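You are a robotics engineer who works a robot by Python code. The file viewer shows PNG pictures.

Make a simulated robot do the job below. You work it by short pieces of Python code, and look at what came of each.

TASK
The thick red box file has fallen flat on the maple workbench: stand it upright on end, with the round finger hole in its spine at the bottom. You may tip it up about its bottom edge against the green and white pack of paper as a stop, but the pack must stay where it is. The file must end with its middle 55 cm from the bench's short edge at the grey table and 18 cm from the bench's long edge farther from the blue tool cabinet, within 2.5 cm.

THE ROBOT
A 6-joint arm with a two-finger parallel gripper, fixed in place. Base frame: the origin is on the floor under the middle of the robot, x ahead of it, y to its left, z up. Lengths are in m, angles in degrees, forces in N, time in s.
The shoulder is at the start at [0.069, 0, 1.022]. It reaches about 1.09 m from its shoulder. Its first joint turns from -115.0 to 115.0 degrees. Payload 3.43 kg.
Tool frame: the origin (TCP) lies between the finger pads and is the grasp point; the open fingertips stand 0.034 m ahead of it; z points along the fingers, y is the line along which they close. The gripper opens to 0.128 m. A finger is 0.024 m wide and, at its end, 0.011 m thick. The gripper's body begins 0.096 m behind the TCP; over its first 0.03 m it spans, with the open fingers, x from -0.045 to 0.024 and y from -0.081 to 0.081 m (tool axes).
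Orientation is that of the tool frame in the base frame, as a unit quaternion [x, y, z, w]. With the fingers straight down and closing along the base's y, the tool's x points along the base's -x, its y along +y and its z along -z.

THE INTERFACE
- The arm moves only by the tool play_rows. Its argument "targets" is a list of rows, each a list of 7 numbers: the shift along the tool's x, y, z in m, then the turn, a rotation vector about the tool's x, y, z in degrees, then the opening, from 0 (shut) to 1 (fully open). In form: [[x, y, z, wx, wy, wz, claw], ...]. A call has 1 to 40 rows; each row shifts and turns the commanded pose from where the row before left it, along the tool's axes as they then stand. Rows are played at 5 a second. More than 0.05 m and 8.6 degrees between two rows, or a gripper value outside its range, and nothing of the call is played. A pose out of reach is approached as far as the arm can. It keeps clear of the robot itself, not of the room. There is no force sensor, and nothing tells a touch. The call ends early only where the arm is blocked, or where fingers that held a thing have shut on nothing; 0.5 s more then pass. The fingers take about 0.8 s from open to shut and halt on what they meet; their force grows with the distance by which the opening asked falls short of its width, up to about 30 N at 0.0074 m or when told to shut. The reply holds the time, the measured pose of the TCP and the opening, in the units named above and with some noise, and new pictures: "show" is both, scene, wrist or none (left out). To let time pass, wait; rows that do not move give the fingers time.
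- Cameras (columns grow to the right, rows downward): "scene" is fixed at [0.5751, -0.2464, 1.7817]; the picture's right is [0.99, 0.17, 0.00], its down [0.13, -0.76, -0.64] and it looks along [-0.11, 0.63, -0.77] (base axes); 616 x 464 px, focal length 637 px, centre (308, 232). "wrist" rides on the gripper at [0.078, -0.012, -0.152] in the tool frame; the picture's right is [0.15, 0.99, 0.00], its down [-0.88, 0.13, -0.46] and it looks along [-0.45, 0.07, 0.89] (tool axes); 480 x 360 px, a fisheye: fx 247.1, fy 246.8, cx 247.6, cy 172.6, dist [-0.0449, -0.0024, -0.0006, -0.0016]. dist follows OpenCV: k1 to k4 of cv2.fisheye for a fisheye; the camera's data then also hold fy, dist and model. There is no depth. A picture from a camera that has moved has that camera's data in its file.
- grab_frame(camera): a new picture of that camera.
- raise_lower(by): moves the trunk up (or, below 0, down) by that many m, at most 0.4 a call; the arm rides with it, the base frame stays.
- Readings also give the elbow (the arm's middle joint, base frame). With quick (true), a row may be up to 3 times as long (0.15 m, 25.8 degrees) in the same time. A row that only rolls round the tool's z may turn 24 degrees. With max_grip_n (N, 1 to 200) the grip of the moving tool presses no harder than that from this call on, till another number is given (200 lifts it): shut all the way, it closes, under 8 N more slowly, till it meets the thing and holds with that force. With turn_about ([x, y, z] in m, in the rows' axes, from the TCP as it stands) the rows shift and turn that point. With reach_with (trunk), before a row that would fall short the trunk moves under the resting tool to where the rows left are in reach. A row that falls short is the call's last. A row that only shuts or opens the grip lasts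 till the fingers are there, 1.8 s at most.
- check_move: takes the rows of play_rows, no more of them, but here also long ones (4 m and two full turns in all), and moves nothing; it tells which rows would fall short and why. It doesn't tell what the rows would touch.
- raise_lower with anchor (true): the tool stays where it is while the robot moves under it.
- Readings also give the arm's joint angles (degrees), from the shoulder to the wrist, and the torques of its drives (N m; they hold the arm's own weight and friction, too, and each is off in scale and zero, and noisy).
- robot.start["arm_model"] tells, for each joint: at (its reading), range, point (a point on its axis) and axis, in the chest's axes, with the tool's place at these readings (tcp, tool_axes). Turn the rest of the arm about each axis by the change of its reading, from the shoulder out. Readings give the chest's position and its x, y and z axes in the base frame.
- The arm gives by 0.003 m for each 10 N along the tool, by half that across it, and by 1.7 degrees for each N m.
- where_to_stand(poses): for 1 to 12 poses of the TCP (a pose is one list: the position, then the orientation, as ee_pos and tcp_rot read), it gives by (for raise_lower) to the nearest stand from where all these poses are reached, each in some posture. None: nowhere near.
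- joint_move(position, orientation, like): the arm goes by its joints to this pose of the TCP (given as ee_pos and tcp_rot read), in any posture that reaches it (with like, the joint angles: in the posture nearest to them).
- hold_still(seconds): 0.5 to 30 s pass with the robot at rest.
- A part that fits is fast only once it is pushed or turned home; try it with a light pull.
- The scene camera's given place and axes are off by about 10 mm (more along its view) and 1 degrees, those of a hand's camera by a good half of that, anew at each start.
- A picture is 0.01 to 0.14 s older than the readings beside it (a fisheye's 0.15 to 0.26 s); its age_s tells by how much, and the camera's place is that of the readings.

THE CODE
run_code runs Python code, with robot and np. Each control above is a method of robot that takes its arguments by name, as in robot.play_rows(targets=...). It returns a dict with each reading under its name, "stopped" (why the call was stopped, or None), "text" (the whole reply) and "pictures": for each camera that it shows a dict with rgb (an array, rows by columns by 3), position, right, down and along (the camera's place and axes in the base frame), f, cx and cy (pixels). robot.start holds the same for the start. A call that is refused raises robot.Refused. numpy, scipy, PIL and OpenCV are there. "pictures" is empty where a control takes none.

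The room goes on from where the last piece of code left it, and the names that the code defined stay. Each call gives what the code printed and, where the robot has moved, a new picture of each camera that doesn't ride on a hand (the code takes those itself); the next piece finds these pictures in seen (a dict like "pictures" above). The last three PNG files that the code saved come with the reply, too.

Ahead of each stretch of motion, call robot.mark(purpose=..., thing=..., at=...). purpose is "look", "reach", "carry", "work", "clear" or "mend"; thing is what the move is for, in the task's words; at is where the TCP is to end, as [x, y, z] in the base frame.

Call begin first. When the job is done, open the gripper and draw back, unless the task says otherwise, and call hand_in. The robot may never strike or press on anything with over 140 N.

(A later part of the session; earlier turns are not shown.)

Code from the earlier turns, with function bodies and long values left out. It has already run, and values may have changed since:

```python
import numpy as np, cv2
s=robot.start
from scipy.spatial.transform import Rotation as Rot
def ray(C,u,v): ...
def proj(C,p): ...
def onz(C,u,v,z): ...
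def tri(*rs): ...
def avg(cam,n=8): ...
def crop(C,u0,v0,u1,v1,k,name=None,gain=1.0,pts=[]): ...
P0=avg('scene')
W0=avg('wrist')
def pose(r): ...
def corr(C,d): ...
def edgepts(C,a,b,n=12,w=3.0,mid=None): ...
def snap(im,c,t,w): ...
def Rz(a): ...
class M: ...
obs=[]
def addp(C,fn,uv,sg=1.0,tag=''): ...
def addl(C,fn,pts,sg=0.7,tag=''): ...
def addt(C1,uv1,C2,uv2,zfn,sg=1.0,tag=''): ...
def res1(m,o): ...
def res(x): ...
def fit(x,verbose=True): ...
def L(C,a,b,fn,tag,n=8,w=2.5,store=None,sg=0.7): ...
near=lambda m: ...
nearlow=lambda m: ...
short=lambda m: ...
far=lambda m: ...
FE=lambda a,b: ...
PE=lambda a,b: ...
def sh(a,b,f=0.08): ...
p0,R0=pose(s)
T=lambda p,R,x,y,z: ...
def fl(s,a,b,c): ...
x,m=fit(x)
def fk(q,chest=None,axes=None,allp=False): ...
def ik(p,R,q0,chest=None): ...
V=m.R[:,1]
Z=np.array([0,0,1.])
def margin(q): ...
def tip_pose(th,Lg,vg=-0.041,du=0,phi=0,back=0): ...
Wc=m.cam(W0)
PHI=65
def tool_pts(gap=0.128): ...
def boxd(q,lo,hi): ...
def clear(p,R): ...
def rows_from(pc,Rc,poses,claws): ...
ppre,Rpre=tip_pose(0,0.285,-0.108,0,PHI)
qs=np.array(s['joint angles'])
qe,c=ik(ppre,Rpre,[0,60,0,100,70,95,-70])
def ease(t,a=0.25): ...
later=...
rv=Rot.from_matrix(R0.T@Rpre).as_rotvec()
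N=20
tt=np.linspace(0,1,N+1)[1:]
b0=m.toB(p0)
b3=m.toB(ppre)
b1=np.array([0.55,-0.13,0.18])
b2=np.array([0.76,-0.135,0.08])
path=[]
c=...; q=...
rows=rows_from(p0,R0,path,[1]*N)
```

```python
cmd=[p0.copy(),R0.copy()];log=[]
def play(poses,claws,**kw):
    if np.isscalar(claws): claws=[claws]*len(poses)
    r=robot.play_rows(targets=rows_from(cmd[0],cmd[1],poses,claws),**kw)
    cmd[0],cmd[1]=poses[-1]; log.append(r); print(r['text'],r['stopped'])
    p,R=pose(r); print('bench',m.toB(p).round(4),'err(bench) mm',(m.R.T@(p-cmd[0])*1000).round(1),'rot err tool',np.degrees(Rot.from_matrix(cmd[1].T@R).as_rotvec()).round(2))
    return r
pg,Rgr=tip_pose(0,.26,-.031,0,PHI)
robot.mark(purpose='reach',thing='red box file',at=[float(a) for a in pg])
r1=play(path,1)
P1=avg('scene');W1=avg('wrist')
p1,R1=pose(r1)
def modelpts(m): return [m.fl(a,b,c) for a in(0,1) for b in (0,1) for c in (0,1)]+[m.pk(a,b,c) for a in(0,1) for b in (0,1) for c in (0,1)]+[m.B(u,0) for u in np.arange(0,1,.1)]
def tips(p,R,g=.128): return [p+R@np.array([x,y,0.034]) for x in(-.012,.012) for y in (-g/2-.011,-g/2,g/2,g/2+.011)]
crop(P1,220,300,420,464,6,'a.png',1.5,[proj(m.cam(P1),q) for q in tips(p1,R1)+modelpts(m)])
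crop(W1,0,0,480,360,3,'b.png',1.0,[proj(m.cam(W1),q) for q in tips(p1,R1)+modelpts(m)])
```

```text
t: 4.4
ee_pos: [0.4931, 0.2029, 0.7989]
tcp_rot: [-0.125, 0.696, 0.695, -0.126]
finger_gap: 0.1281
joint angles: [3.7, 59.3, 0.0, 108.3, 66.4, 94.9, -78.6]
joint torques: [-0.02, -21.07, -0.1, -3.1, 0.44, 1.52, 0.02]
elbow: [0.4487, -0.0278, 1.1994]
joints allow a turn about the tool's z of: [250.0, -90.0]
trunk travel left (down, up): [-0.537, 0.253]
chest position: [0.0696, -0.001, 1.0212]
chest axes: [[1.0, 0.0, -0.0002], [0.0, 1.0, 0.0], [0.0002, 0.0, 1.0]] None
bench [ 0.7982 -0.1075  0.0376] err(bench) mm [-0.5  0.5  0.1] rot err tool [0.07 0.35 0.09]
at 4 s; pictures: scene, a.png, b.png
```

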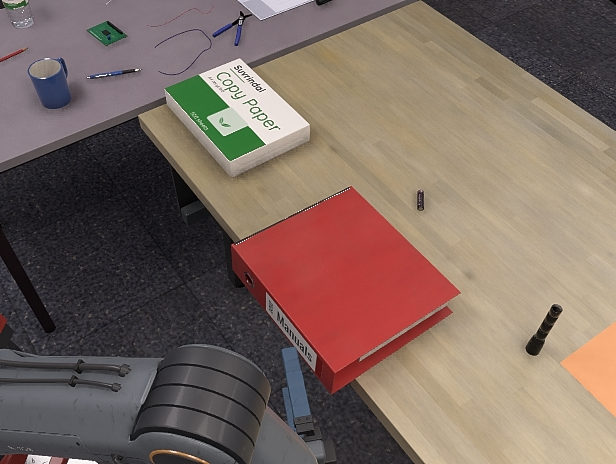

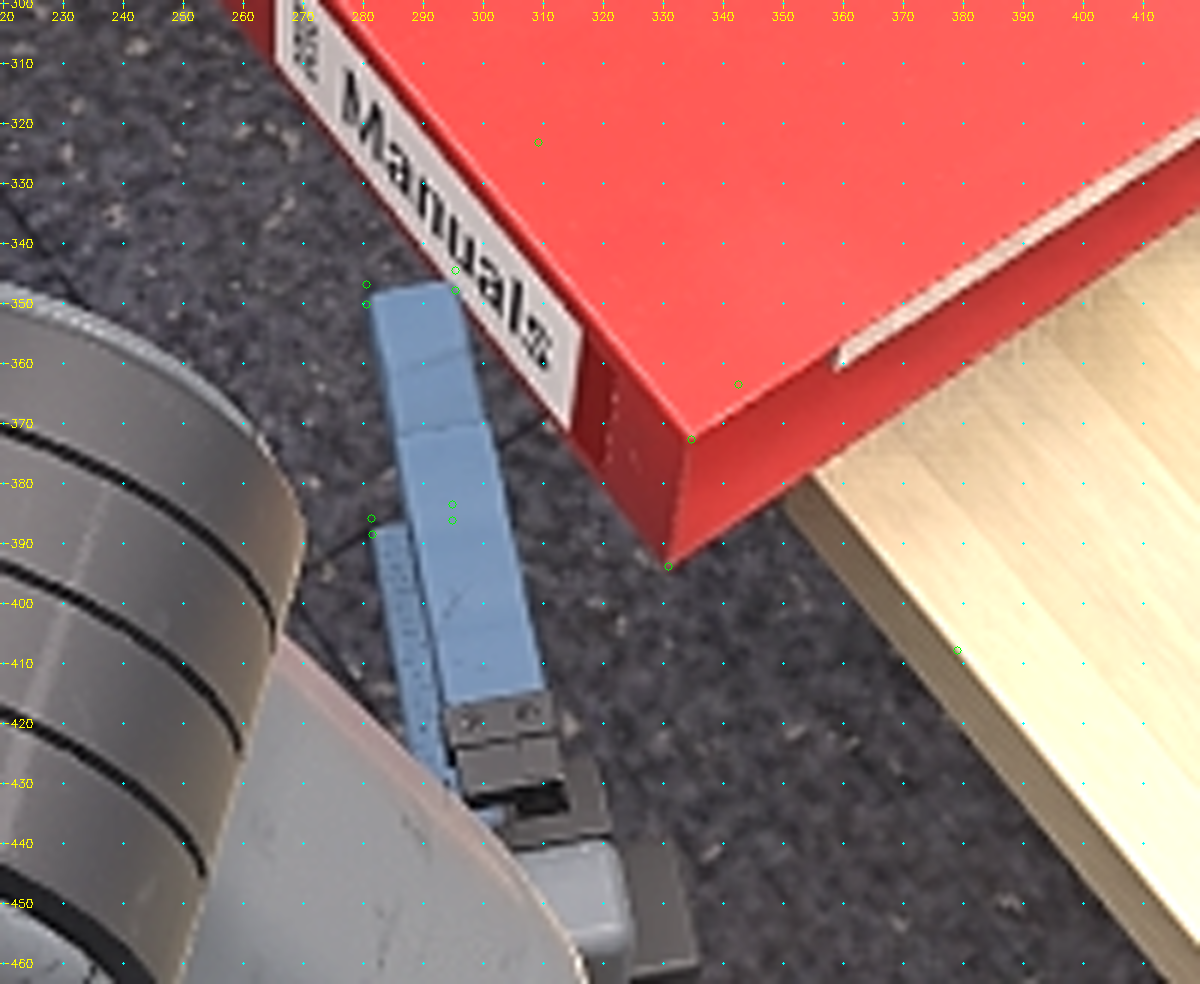

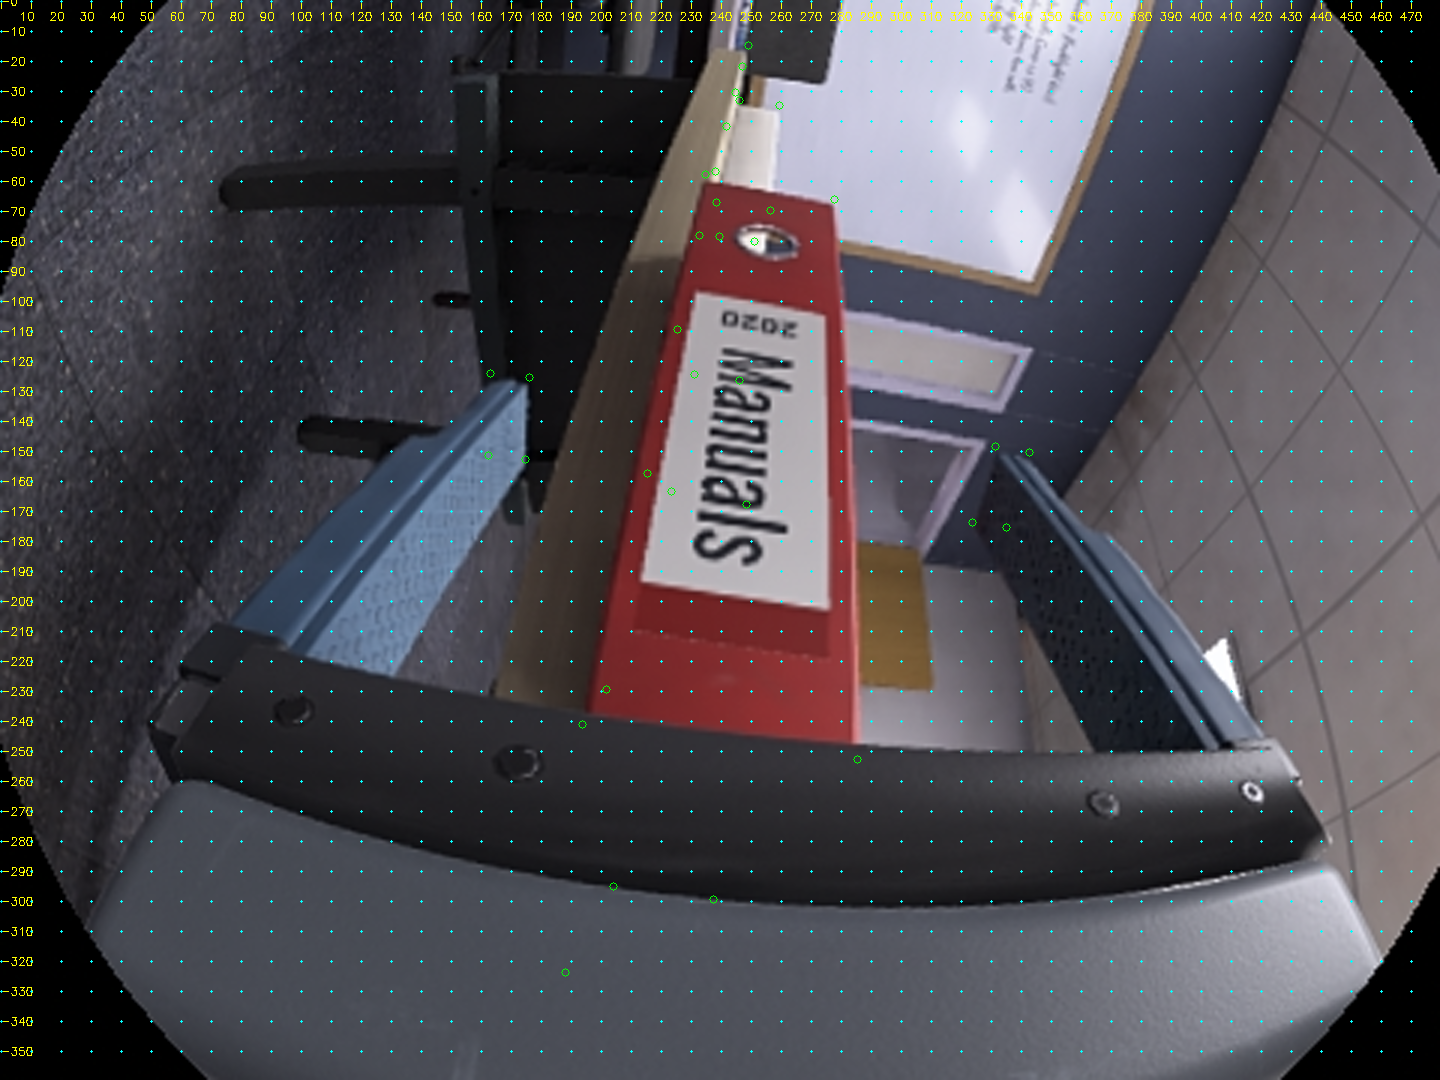

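```python
st=[]
L(W1,(233,65),(197,230),FE((0,0,0),(1,0,0)),'w1_lo',8,store=st)
L(W1,(278.5,72),(286,240),FE((0,0,1),(1,0,1)),'w1_hi',8,store=st)
L(W1,(239,61),(273,67),FE((0,0,0),(0,0,1)),'w1_end',4,store=st)
L(W1,(234,25),(168,220),nearlow,'w1_blow',6,w=5,store=st)
addp(W1,lambda m:m.pk(1,0,1),(259.5,36.5),1.2,'w1p101')
addp(P1,T(p1,R1,0,.073,.034),(287.8,347),1.0,'tipC')
addp(P1,T(p1,R1,0.012,-.064,.034),(281.7,387.3),1.0,'tipD')
addt(P0,(316.7,354),W1,(276.2,203),None,0.8,'lab1');addt(P0,(314.5,371.5),W1,(213,193.5),None,0.8,'lab2')
addt(P0,(265.5,291),W1,(274.5,104.5),None,0.8,'lab3');addt(P0,(265.3,310.5),W1,(231.7,96.8),None,0.8,'lab4')
x,m=fit(x)
U=m.R[:,0];V=m.R[:,1];Rg=np.array([-U,Z,V]).T
print(m.toB(p1))
crop(W1,130,0,350,260,5,'b.png',1.0,st)
```

```text
scene [ 4.  12.2  1.2] [-0.8   0.83 -0.62] wrist [-5.5  2.4  1.6] [-0.    0.34 -0.41]
{'bz': (0.7618, 0.0007), 'bx': (-0.0002, 0.0024), 'by': (0.8454, 0.002), 'byaw': (-0.7812, 0.0031), 'bw': (0.9068, 0.0045), 'bt': (0.0402, 0.0006), 'pu': (0.0036, 0.0025), 'pv': (0.0758, 0.0017), 'pyaw': (0.0002, 0.0054), 'pl': (0.3021, 0.0026), 'pw': (0.2115, 0.0019), 'ph': (0.0495, 0.0012), 'fu': (0.5176, 0.0022), 'fv': (-0.0506, 0.0006), 'fyaw': (-0.0004, 0.0021), 'fH': (0.3199, 0.0013), 'fD': (0.2838, 0.0015), 'fT': (0.0746, 0.0006), 'fT2': (0.0632, 0.0017), 'flean': (0.0036, 0.0008)}
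[('near1', 0.05), ('near2', 0.04), ('short1', 0.1), ('short2', 0.03), ('far', 0.06), ('f_fore', 0.07), ('f_spl', 0.64), ('f001', 0.14), ('f011', 0.27), ('f111', 0.19), ('f101', 0.29), ('f000', 0.49), ('f100', 0.42), ('f110', 0.06), ('p001', 0.39), ('p011', 0.14), ('p111', 0.11), ('p101', 0.31), ('p000', 0.46), ('p100', 0.47), ('p110', 0.2), ('wnear1', 0.24), ('wnear2', 0.46), ('wlow1', 0.43), ('wlow2', 0.38), ('wshort', 0.14), ('wf000', 0.14), ('wf_spl', 0.57), ('wf_bot', 0.21), ('wp_top', 0.49), ('logo1', 0.78), ('logo2', 0.15), ('logo3', 0.45), ('logo4', 0.29), ('wtipL', 0.97), ('wtipR', 1.28), ('tipA', 0.57), ('tipB', 0.19), ('w1_lo', 0.52), ('w1_hi', 0.86), ('w1_end', 0.53), ('w1_blow', 0.47), ('w1p101', 23.78), ('tipC', 0.32), ('tipD', 0.65), ('lab1', 0.04), ('lab2', 0.0), ('lab3', 0.11), ('lab4', 0.28)]
[ 0.80273538 -0.10886101  0.03708831]
at 4 s; pictures: b.png
```

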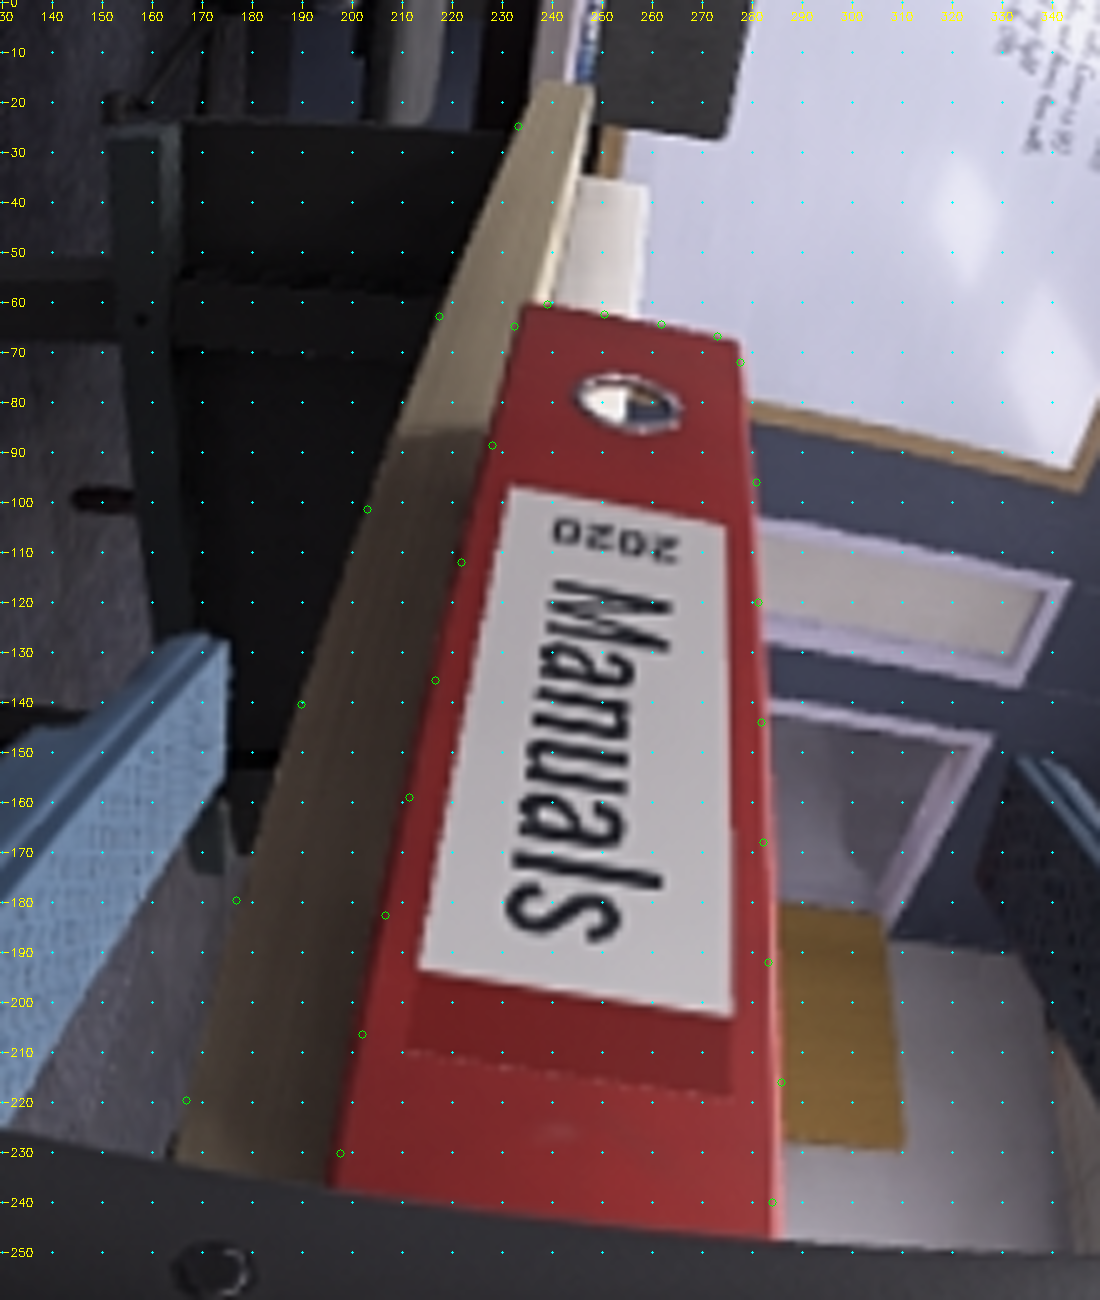

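```python
obs[:]=[o for o in obs if o[5]!='w1p101']
addp(W1,lambda m:m.pk(0,0,1),(259.5,36.5),1.2,'w1p001')
x,m=fit(x,False)
U=m.R[:,0];V=m.R[:,1];Rg=np.array([-U,Z,V]).T
LG=0.26;VG=-0.031
pg,Rgr=tip_pose(0,LG,VG,0,PHI)
def lerp(a,b,es):
    rv=Rot.from_matrix(a[1].T@b[1]).as_rotvec()
    return [(a[0]+(b[0]-a[0])*e,a[1]@Rot.from_rotvec(rv*e).as_matrix()) for e in es]
ps=lerp(tuple(cmd),(pg,Rgr),ease(np.linspace(0,1,7)[1:],0.4))
r2=play(ps+[ps[-1]],[1,1,.9,.8,.8,.8,0])
P2=avg('scene');W2=avg('wrist');p2,R2=pose(r2)
crop(P2,220,170,480,430,4,'a.png',1.3,[proj(m.cam(P2),q) for q in tips(p2,R2,r2['finger_gap'])+modelpts(m)])
crop(W2,0,0,480,360,3,'b.png',1.0)
```

```text
scene [ 3.  12.9 -0.3] [-0.77  0.89 -0.57] wrist [-5.6  3.1  1.2] [ 0.13  0.38 -0.38]
{'bz': (0.7619, 0.0007), 'bx': (-0.0005, 0.0024), 'by': (0.8466, 0.002), 'byaw': (-0.7825, 0.003), 'bw': (0.9084, 0.0045), 'bt': (0.0403, 0.0006), 'pu': (0.0037, 0.0025), 'pv': (0.0765, 0.0017), 'pyaw': (0.002, 0.0053), 'pl': (0.303, 0.0026), 'pw': (0.2112, 0.0019), 'ph': (0.049, 0.0012), 'fu': (0.5184, 0.0022), 'fv': (-0.0507, 0.0006), 'fyaw': (-0.0001, 0.0021), 'fH': (0.3205, 0.0013), 'fD': (0.2843, 0.0015), 'fT': (0.0746, 0.0006), 'fT2': (0.063, 0.0017), 'flean': (0.0036, 0.0008)}
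t: 7.5
ee_pos: [0.528, 0.2768, 0.7988]
tcp_rot: [-0.126, 0.696, 0.695, -0.126]
finger_gap: 0.0776
joint angles: [-4.4, 61.0, 0.0, 102.0, 74.5, 94.6, -73.5]
joint torques: [0.15, -23.33, -0.06, -4.26, 0.82, 2.41, 0.07]
elbow: [0.4552, 0.0282, 1.1887]
joints allow a turn about the tool's z of: [240.0, -90.0]
trunk travel left (down, up): [-0.537, 0.253]
chest position: [0.0695, -0.0009, 1.0212]
chest axes: [[1.0, 0.0, -0.0002], [0.0, 1.0, -0.0001], [0.0002, 0.0001, 1.0]] None
bench [ 0.7765 -0.0314  0.0369] err(bench) mm [-1.9 -0.4 -0.4] rot err tool [0.08 0.37 0.01]
at 8 s; pictures: scene, a.png, b.png
```

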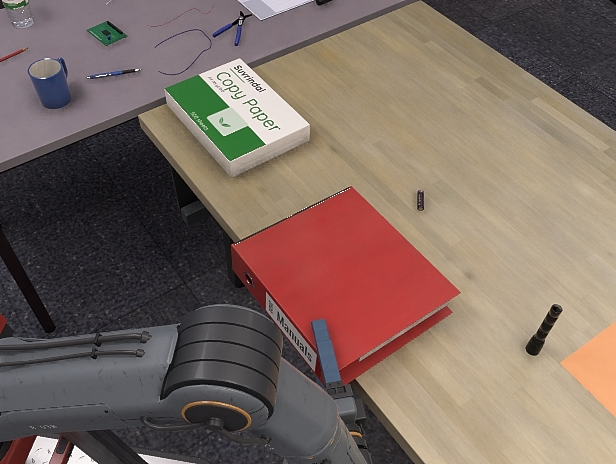

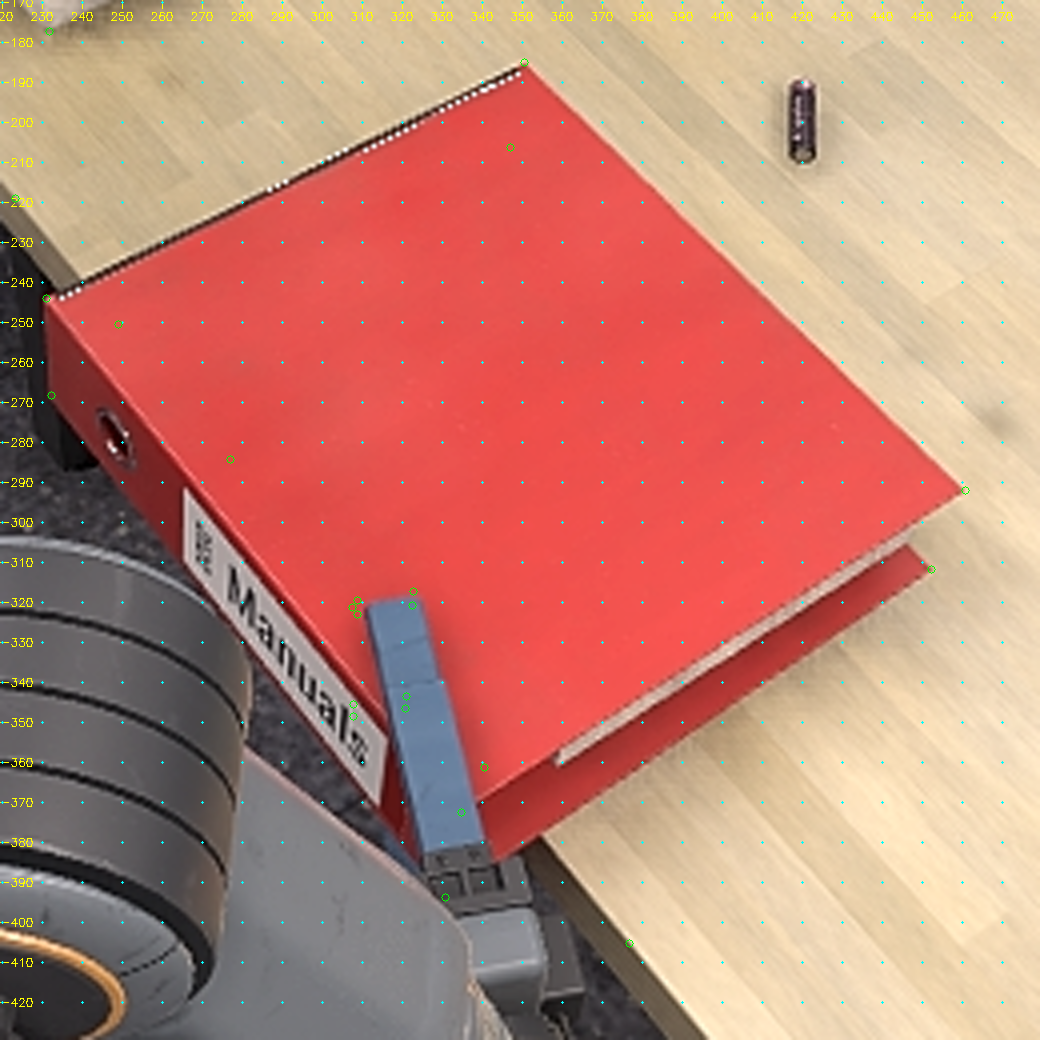

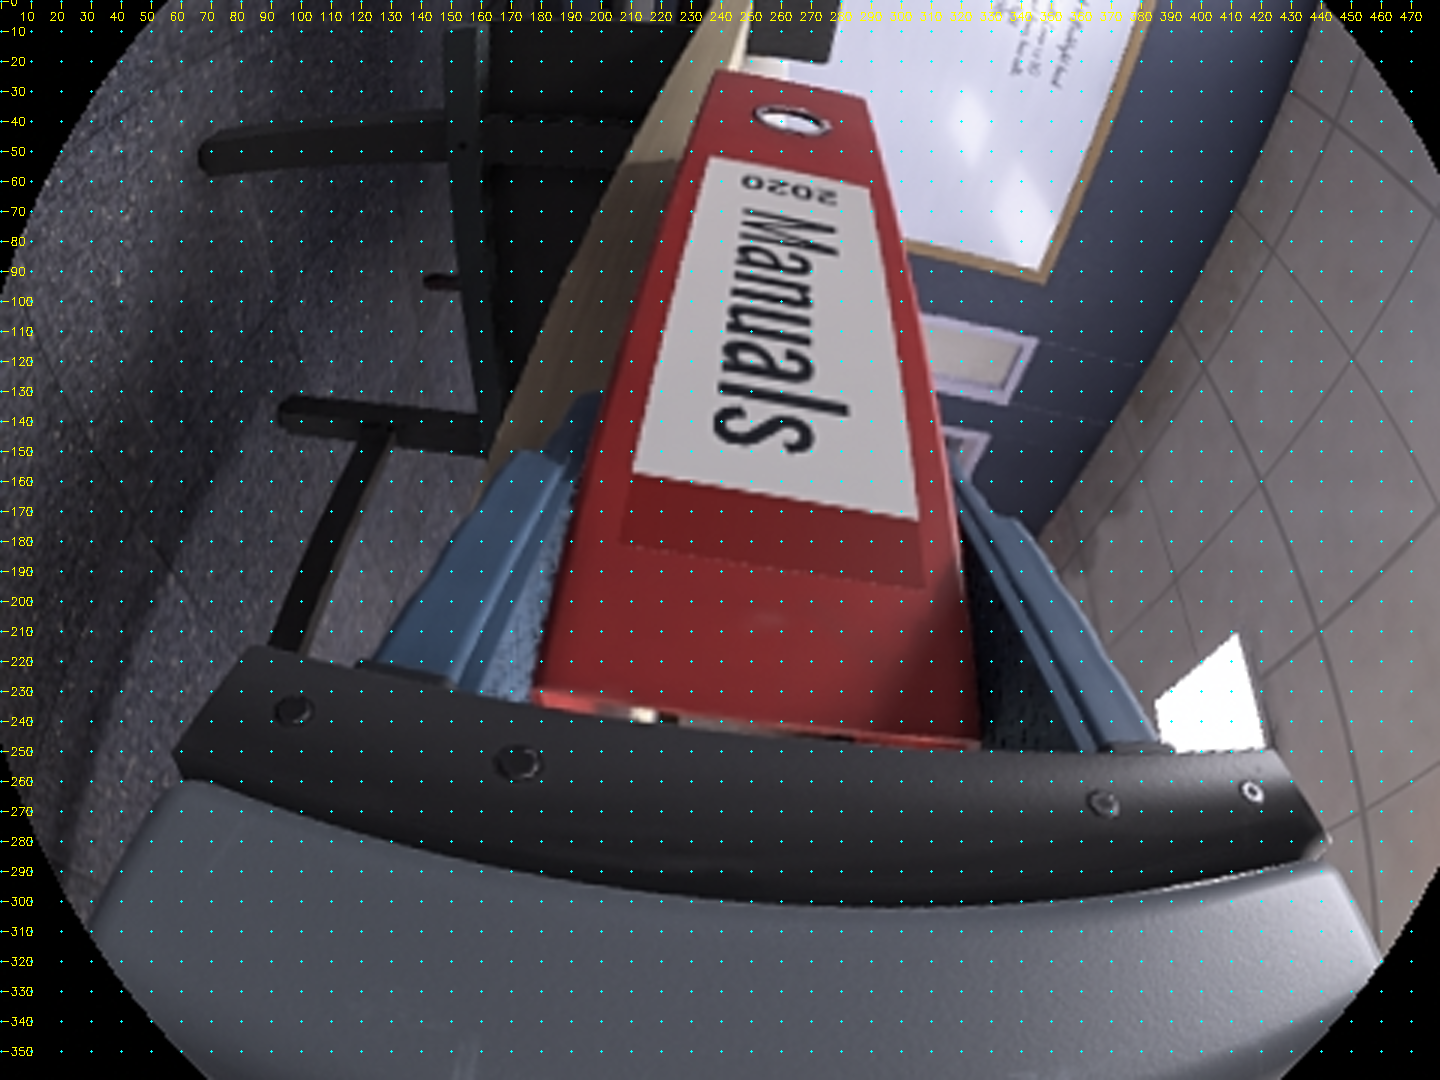

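```python
crop(W2,150,0,350,260,5,'b.png',1.2,[proj(m.cam(W2),q) for q in tips(p2,R2,r2['finger_gap'])+modelpts(m)[:8]])
crop(P2,280,300,380,420,9,'a.png',1.3,[proj(m.cam(P2),q) for q in tips(p2,R2,r2['finger_gap'])])
print(p2,pg,[robot.grab_frame(camera='wrist')['pictures']['wrist']['position'] for i in range(5)])
print(R2.T@(W2['position']-p2),R1.T@(W1['position']-p1),R0.T@(W0['position']-p0))
for a,b,c in [((316.7,354),(276.2,203),(306,173.5)),((314.5,371.5),(213,193.5),(210.3,157)),((265.5,291),(274.5,104.5),(289.3,62.3)),((265.3,310.5),(231.7,96.8),(236.3,51.5))]:
    pt,e=tri(ray(m.cam(P0),*a),ray(m.cam(W1),*b)); pt2,e2=tri(ray(m.cam(W2),*c),ray(m.cam(W1),*b))
    print(m.toB(pt).round(4),m.toB(pt2).round(4),e2,proj(m.cam(W2),pt)-c)
```

```text
[0.528  0.2768 0.7988] [0.52963437 0.27576358 0.79916383] [array([0.5085, 0.107 , 0.7882]), array([0.5085, 0.107 , 0.7882]), array([0.5085, 0.107 , 0.7882]), array([0.5085, 0.107 , 0.7882]), array([0.5085, 0.107 , 0.7882])]
[ 0.0778264  -0.01083145 -0.15215249] [ 0.07701322 -0.01110087 -0.15269517] [ 0.07797169 -0.01165627 -0.15265627]
[ 0.7919 -0.0487  0.0666] [ 0.8003 -0.0624  0.063 ] [0.0005, 0.0005] [-2.04534569  4.36691007]
[ 0.7924 -0.0516  0.008 ] [ 0.8029 -0.068   0.0098] [0.0006, 0.0006] [-1.86693943  4.88532907]
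[ 0.6385 -0.0492  0.0663] [ 0.6515 -0.0581  0.0641] [0.0001, 0.0001] [-0.70122934  2.34177673]
[ 0.6408 -0.053   0.0082] [ 0.653  -0.0607  0.0091] [0.0003, 0.0003] [-0.82960393  1.89863979]
at 8 s; pictures: b.png, a.png
```

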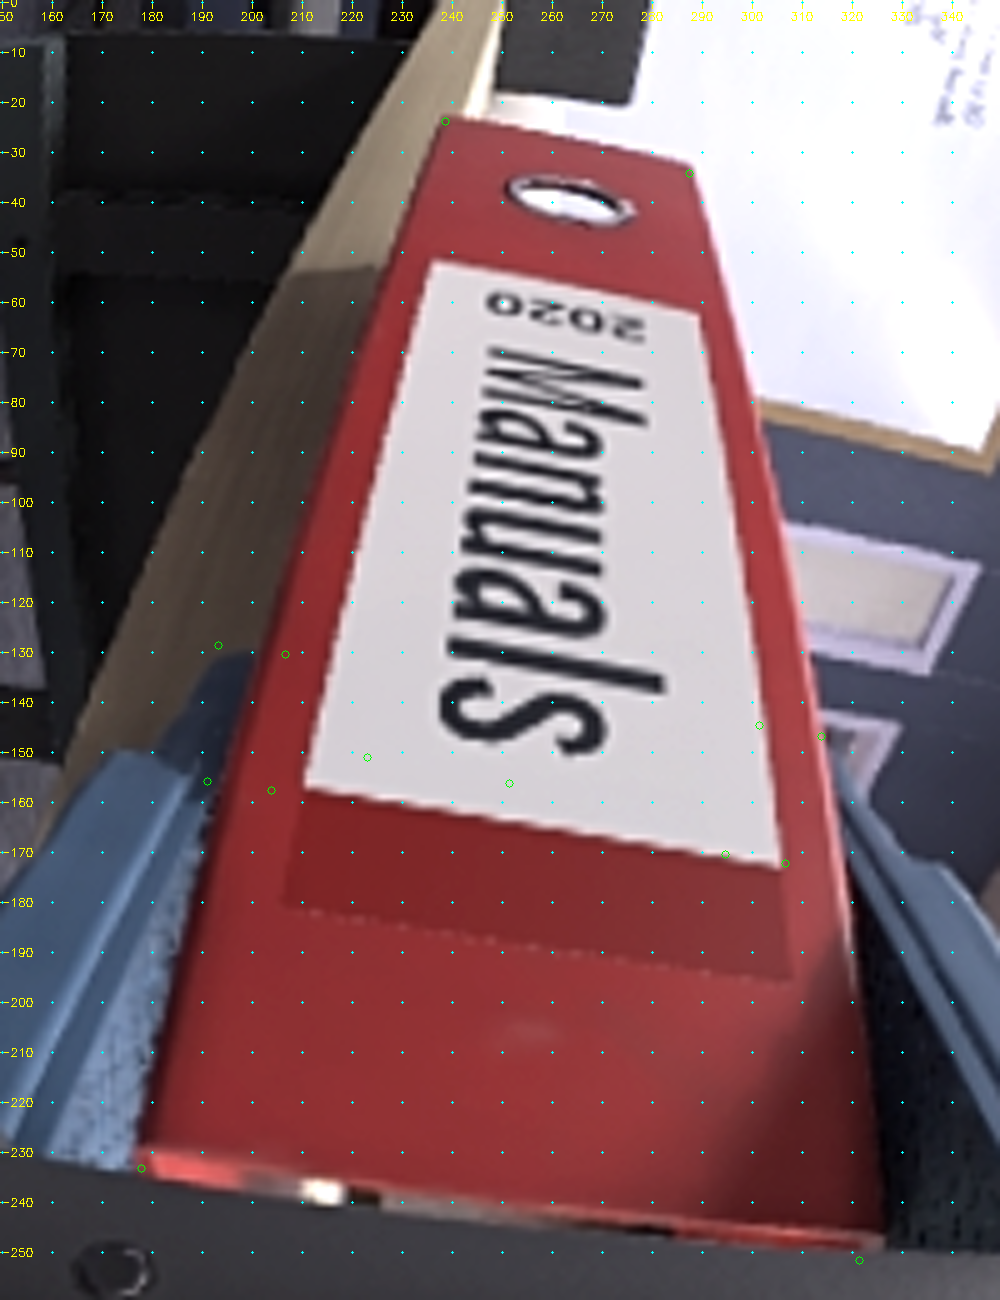

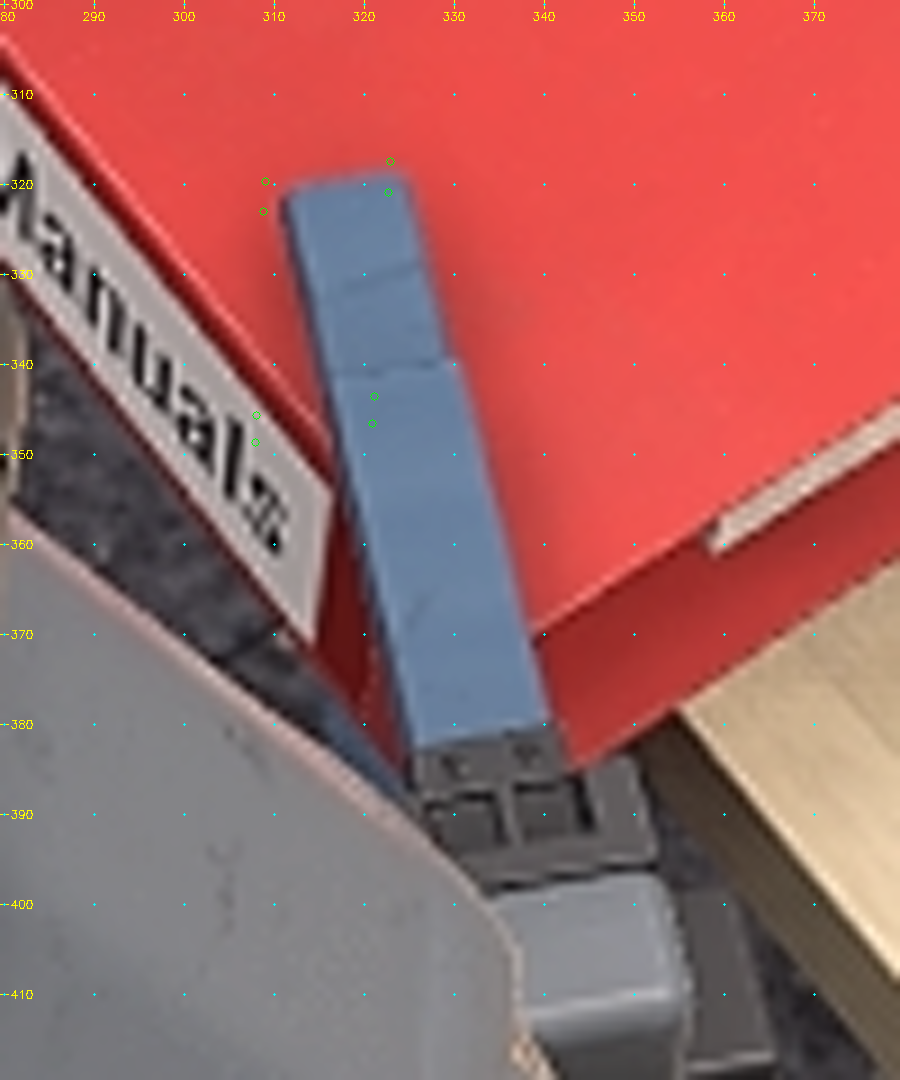

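```python
pe,Re=tip_pose(90,LG,VG,0,PHI)
robot.mark(purpose='work',thing='red box file',at=[float(a) for a in pe])
ths=30*ease(np.linspace(0,1,11)[1:],0.3)
r3=play([tip_pose(t,LG,VG,0,PHI) for t in ths],0)
P3=avg('scene');W3=avg('wrist');p3,R3=pose(r3)
floc=[R2.T@(q-p2) for q in modelpts(m)[:8]]
crop(P3,190,110,500,400,4,'a.png',1.3,[proj(m.cam(P3),p3+R3@q) for q in floc])
crop(W3,0,0,480,360,3,'b.png',1.0)
```

```text
t: 10.0
ee_pos: [0.4914, 0.3148, 0.9247]
tcp_rot: [-0.223, 0.825, 0.519, -0.02]
finger_gap: 0.0776
joint angles: [-11.7, 28.5, 0.0, 118.4, 69.8, 70.2, -67.8]
joint torques: [0.28, -19.89, 0.2, -7.92, 1.88, 2.62, -0.18]
elbow: [0.3004, 0.0468, 1.3712]
joints allow a turn about the tool's z of: [240.0, -100.0]
trunk travel left (down, up): [-0.537, 0.253]
chest position: [0.0697, -0.0008, 1.0212]
chest axes: [[1.0, -0.0001, -0.0003], [0.0001, 1.0, -0.0002], [0.0003, 0.0002, 1.0]] None
bench [ 0.7238 -0.0303  0.1628] err(bench) mm [-1.2  0.7  0.5] rot err tool [0.37 0.51 0.58]
at 10 s; pictures: scene, a.png, b.png
```

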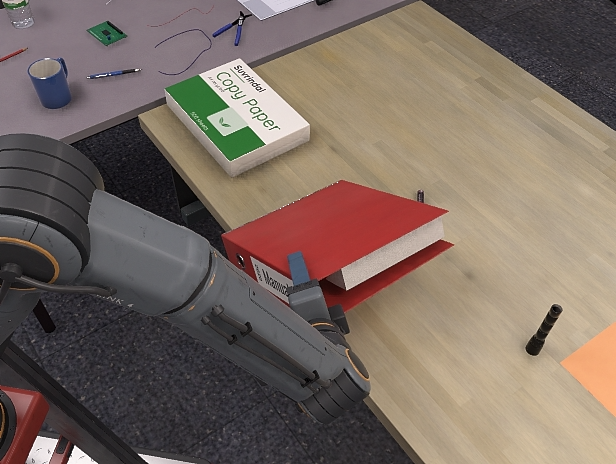

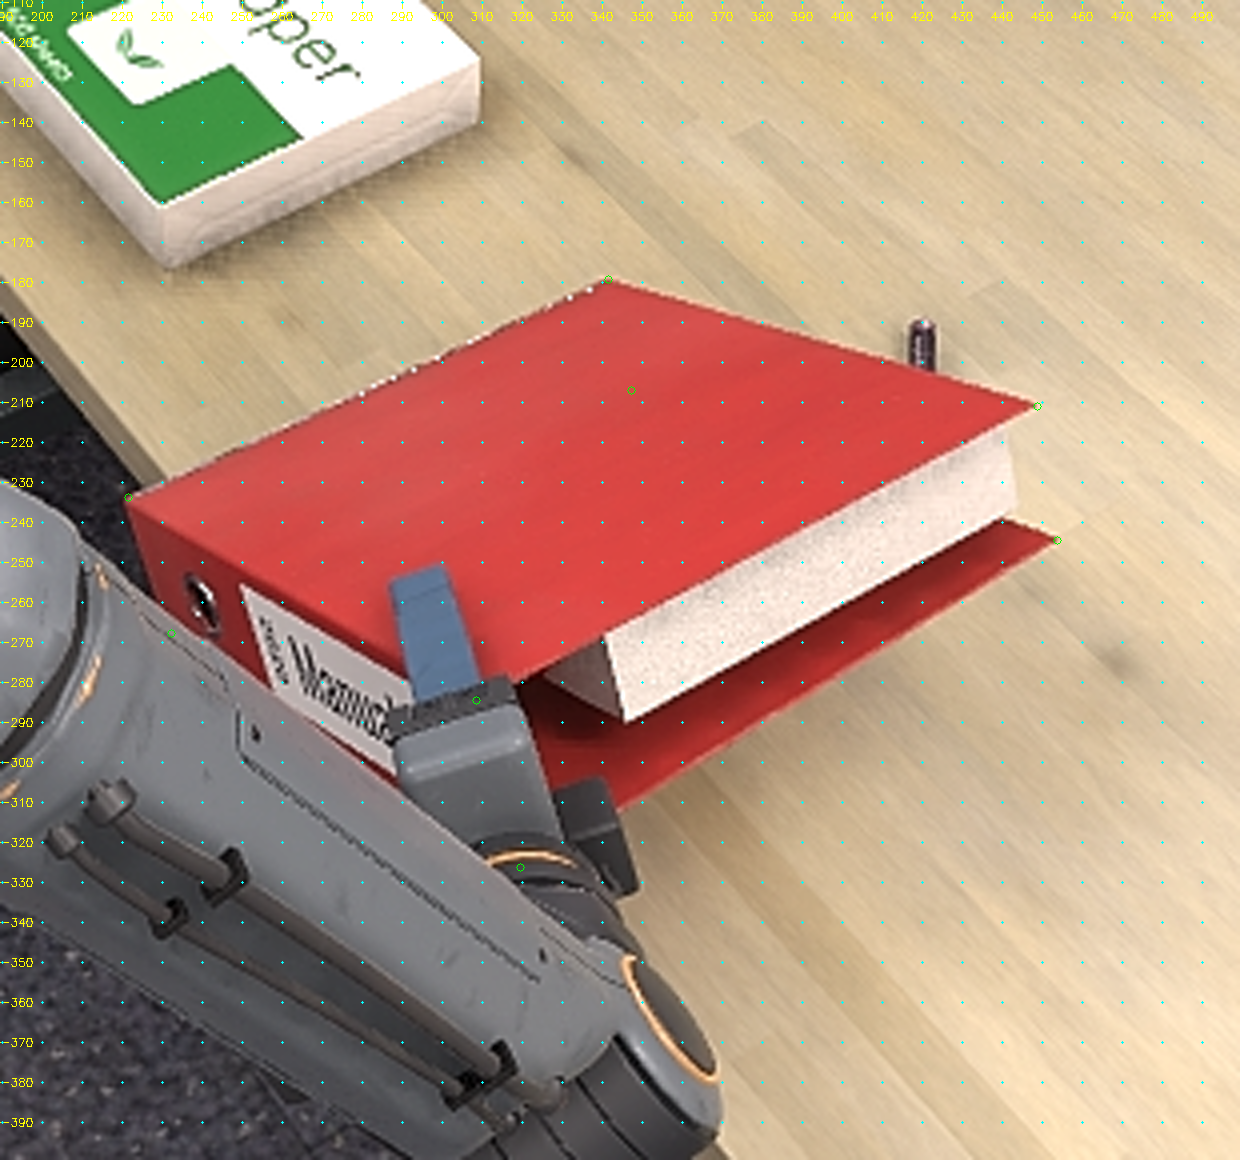

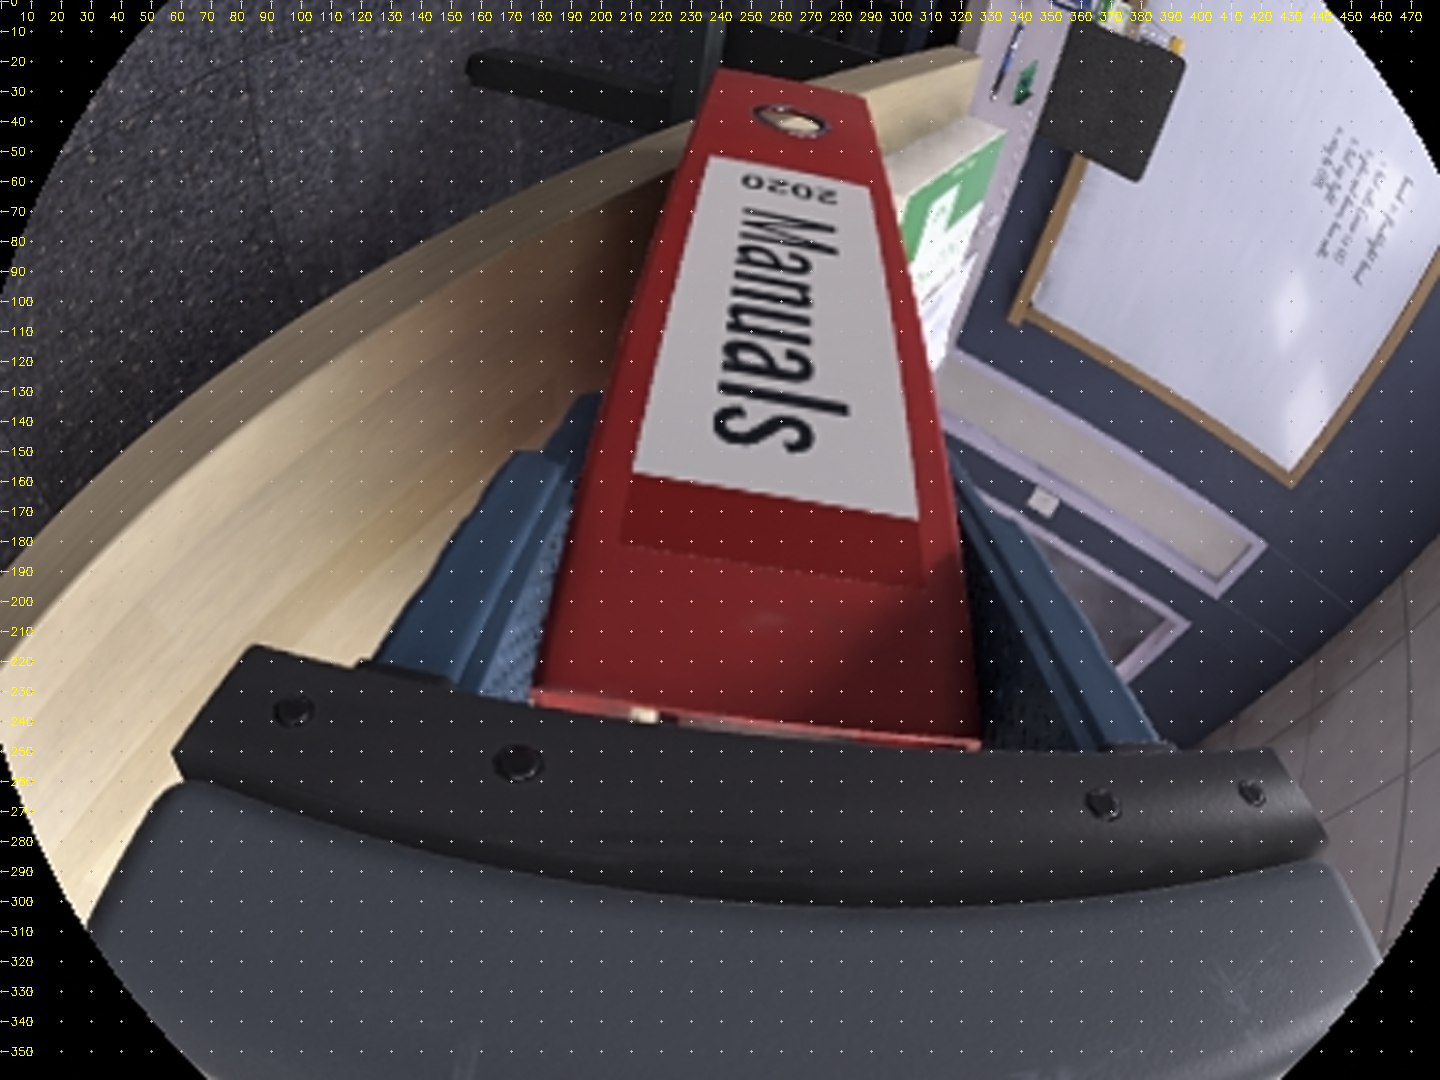

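```python
Sc=m.cam(P0)
for uv in [(417,189),(423,189),(417,210),(423,210)]: print('battery',m.toB(onz(Sc,*uv,m.bz+.006)).round(3))
mid0=m.toB(np.mean(modelpts(m)[:8],0));print(mid0)
DU=0.55-(m.fu-mid0[2]);DV=0.18-mid0[1];print(DU,DV)
ths=30+60*ease(np.linspace(0,1,21)[1:],0.2)
sm=lambda t:(lambda z:z*z*(3-2*z))(np.clip(t,0,1))
path=[tip_pose(t,LG,VG,DU*sm((t-40)/48),PHI) for t in ths]
q=np.array(r3['joint angles'])
for t,(p,R) in zip(ths,path):
    q,c=ik(p,R,q);print(round(t,1),m.toB(p).round(3),q.round(0))
print(robot.check_move(targets=rows_from(cmd[0],cmd[1],path+[tip_pose(90,LG,VG+DV,DU,PHI)],[0]*40))['text'])
```

```text
battery [0.569 0.385 0.006]
battery [0.577 0.396 0.006]
battery [0.615 0.345 0.006]
battery [0.622 0.355 0.006]
[0.678722   0.09323898 0.03440273]
0.06596374973823982 0.08676102245306778
30.5 [ 0.724 -0.031  0.164] [-12.  28.   0. 119.  71.  70. -69.]
31.9 [ 0.72  -0.031  0.169] [-13.  27.   0. 120.  70.  69. -68.]
34.2 [ 0.712 -0.031  0.177] [-14.  24.  -0. 121.  70.  66. -67.]
37.5 [ 0.702 -0.031  0.188] [-16.  21.   0. 122.  69.  63. -65.]
41.2 [ 0.689 -0.031  0.199] [-18.  18.  -0. 123.  67.  60. -63.]
45.0 [ 0.678 -0.031  0.21 ] [-20.  15.   0. 123.  66.  56. -60.]
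48.8 [ 0.668 -0.031  0.22 ] [-23.  12.   0. 124.  63.  53. -57.]
52.5 [ 0.658 -0.031  0.229] [-25.   9.   0. 124.  60.  50. -53.]
56.2 [ 0.649 -0.031  0.237] [-28.   7.  -0. 124.  57.  47. -49.]
60.0 [ 0.641 -0.031  0.244] [-31.   5.   0. 124.  52.  44. -45.]
63.8 [ 0.632 -0.031  0.25 ] [-33.   3.   0. 124.  47.  41. -39.]
67.5 [ 0.624 -0.031  0.254] [-36.   2.   0. 124.  41.  38. -33.]
71.2 [ 0.614 -0.031  0.258] [-40.   1.  -0. 124.  34.  36. -26.]
75.0 [ 0.604 -0.031  0.261] [-43.   0.  -0. 123.  27.  34. -18.]
78.8 [ 0.592 -0.031  0.262] [-47.  -0.  -0. 123.  18.  33.  -9.]
82.5 [ 0.579 -0.031  0.263] [-50.  -0.   0. 123.   9.  32.   1.]
85.8 [ 0.566 -0.031  0.262] [-54.   0.   0. 122.   0.  32.  10.]
88.1 [ 0.556 -0.031  0.261] [-57.   1.   0. 122.  -6.  33.  16.]
89.5 [ 0.549 -0.031  0.26 ] [-58.   1.  -0. 121.  -9.  33.  20.]
90.0 [ 0.547 -0.031  0.26 ] [-59.   1.  -0. 121. -10.  34.  21.]
every row is in reach
at 10 s; pictures: scene
```

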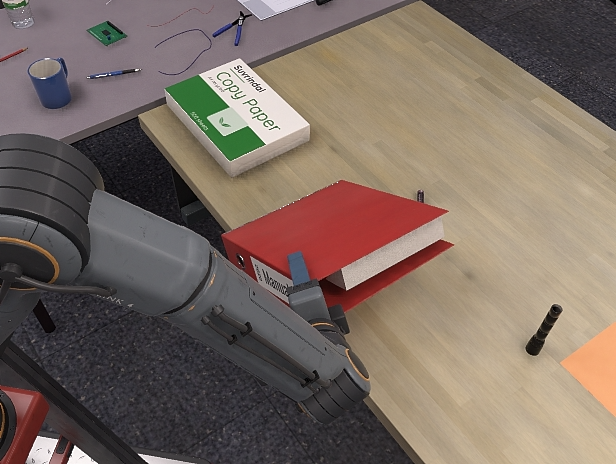

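```python
LIFT=0.003
path=[(p+Z*LIFT*sm((t-30)/30),R) for t,(p,R) in zip(ths,path)]
robot.mark(purpose='work',thing='red box file',at=[float(a) for a in path[-1][0]])
r4=play(path,0)
P4=avg('scene');W4=avg('wrist');p4,R4=pose(r4)
crop(P4,170,20,440,320,4,'a.png',1.3,[proj(m.cam(P4),p4+R4@q) for q in floc])
crop(W4,0,0,480,360,3,'b.png',1.0,[proj(m.cam(W4),q) for q in modelpts(m)[8:]])
print(np.round([m.toB(p4+R4@q) for q in floc],4))
```

```text
t: 14.4
ee_pos: [0.3645, 0.4377, 1.0267]
tcp_rot: [-0.371, 0.902, 0.086, 0.206]
finger_gap: 0.0776
joint angles: [-58.8, 0.4, 0.0, 121.8, -10.9, 33.1, 21.9]
joint torques: [-0.48, -12.99, -0.01, -12.6, -0.05, -1.23, 0.07]
elbow: [0.0915, 0.0384, 1.4401]
joints allow a turn about the tool's z of: [150.0, -190.0]
trunk travel left (down, up): [-0.537, 0.253]
chest position: [0.0694, -0.0008, 1.0212]
chest axes: [[1.0, -0.0001, 0.0], [0.0001, 1.0, -0.0002], [0.0, 0.0002, 1.0]] None
bench [ 0.5472 -0.0326  0.2648] err(bench) mm [ 0.  -1.6  1.8] rot err tool [ 0.06 -0.78  0.44]
[[ 0.5831 -0.0469  0.0062]
 [ 0.5086 -0.0428  0.0066]
 [ 0.585   0.2373  0.012 ]
 [ 0.5219  0.2414  0.0123]
 [ 0.5842 -0.0534  0.3267]
 [ 0.5096 -0.0493  0.327 ]
 [ 0.586   0.2308  0.3325]
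 [ 0.523   0.2348  0.3328]]
at 14 s; pictures: scene, a.png, b.png
```

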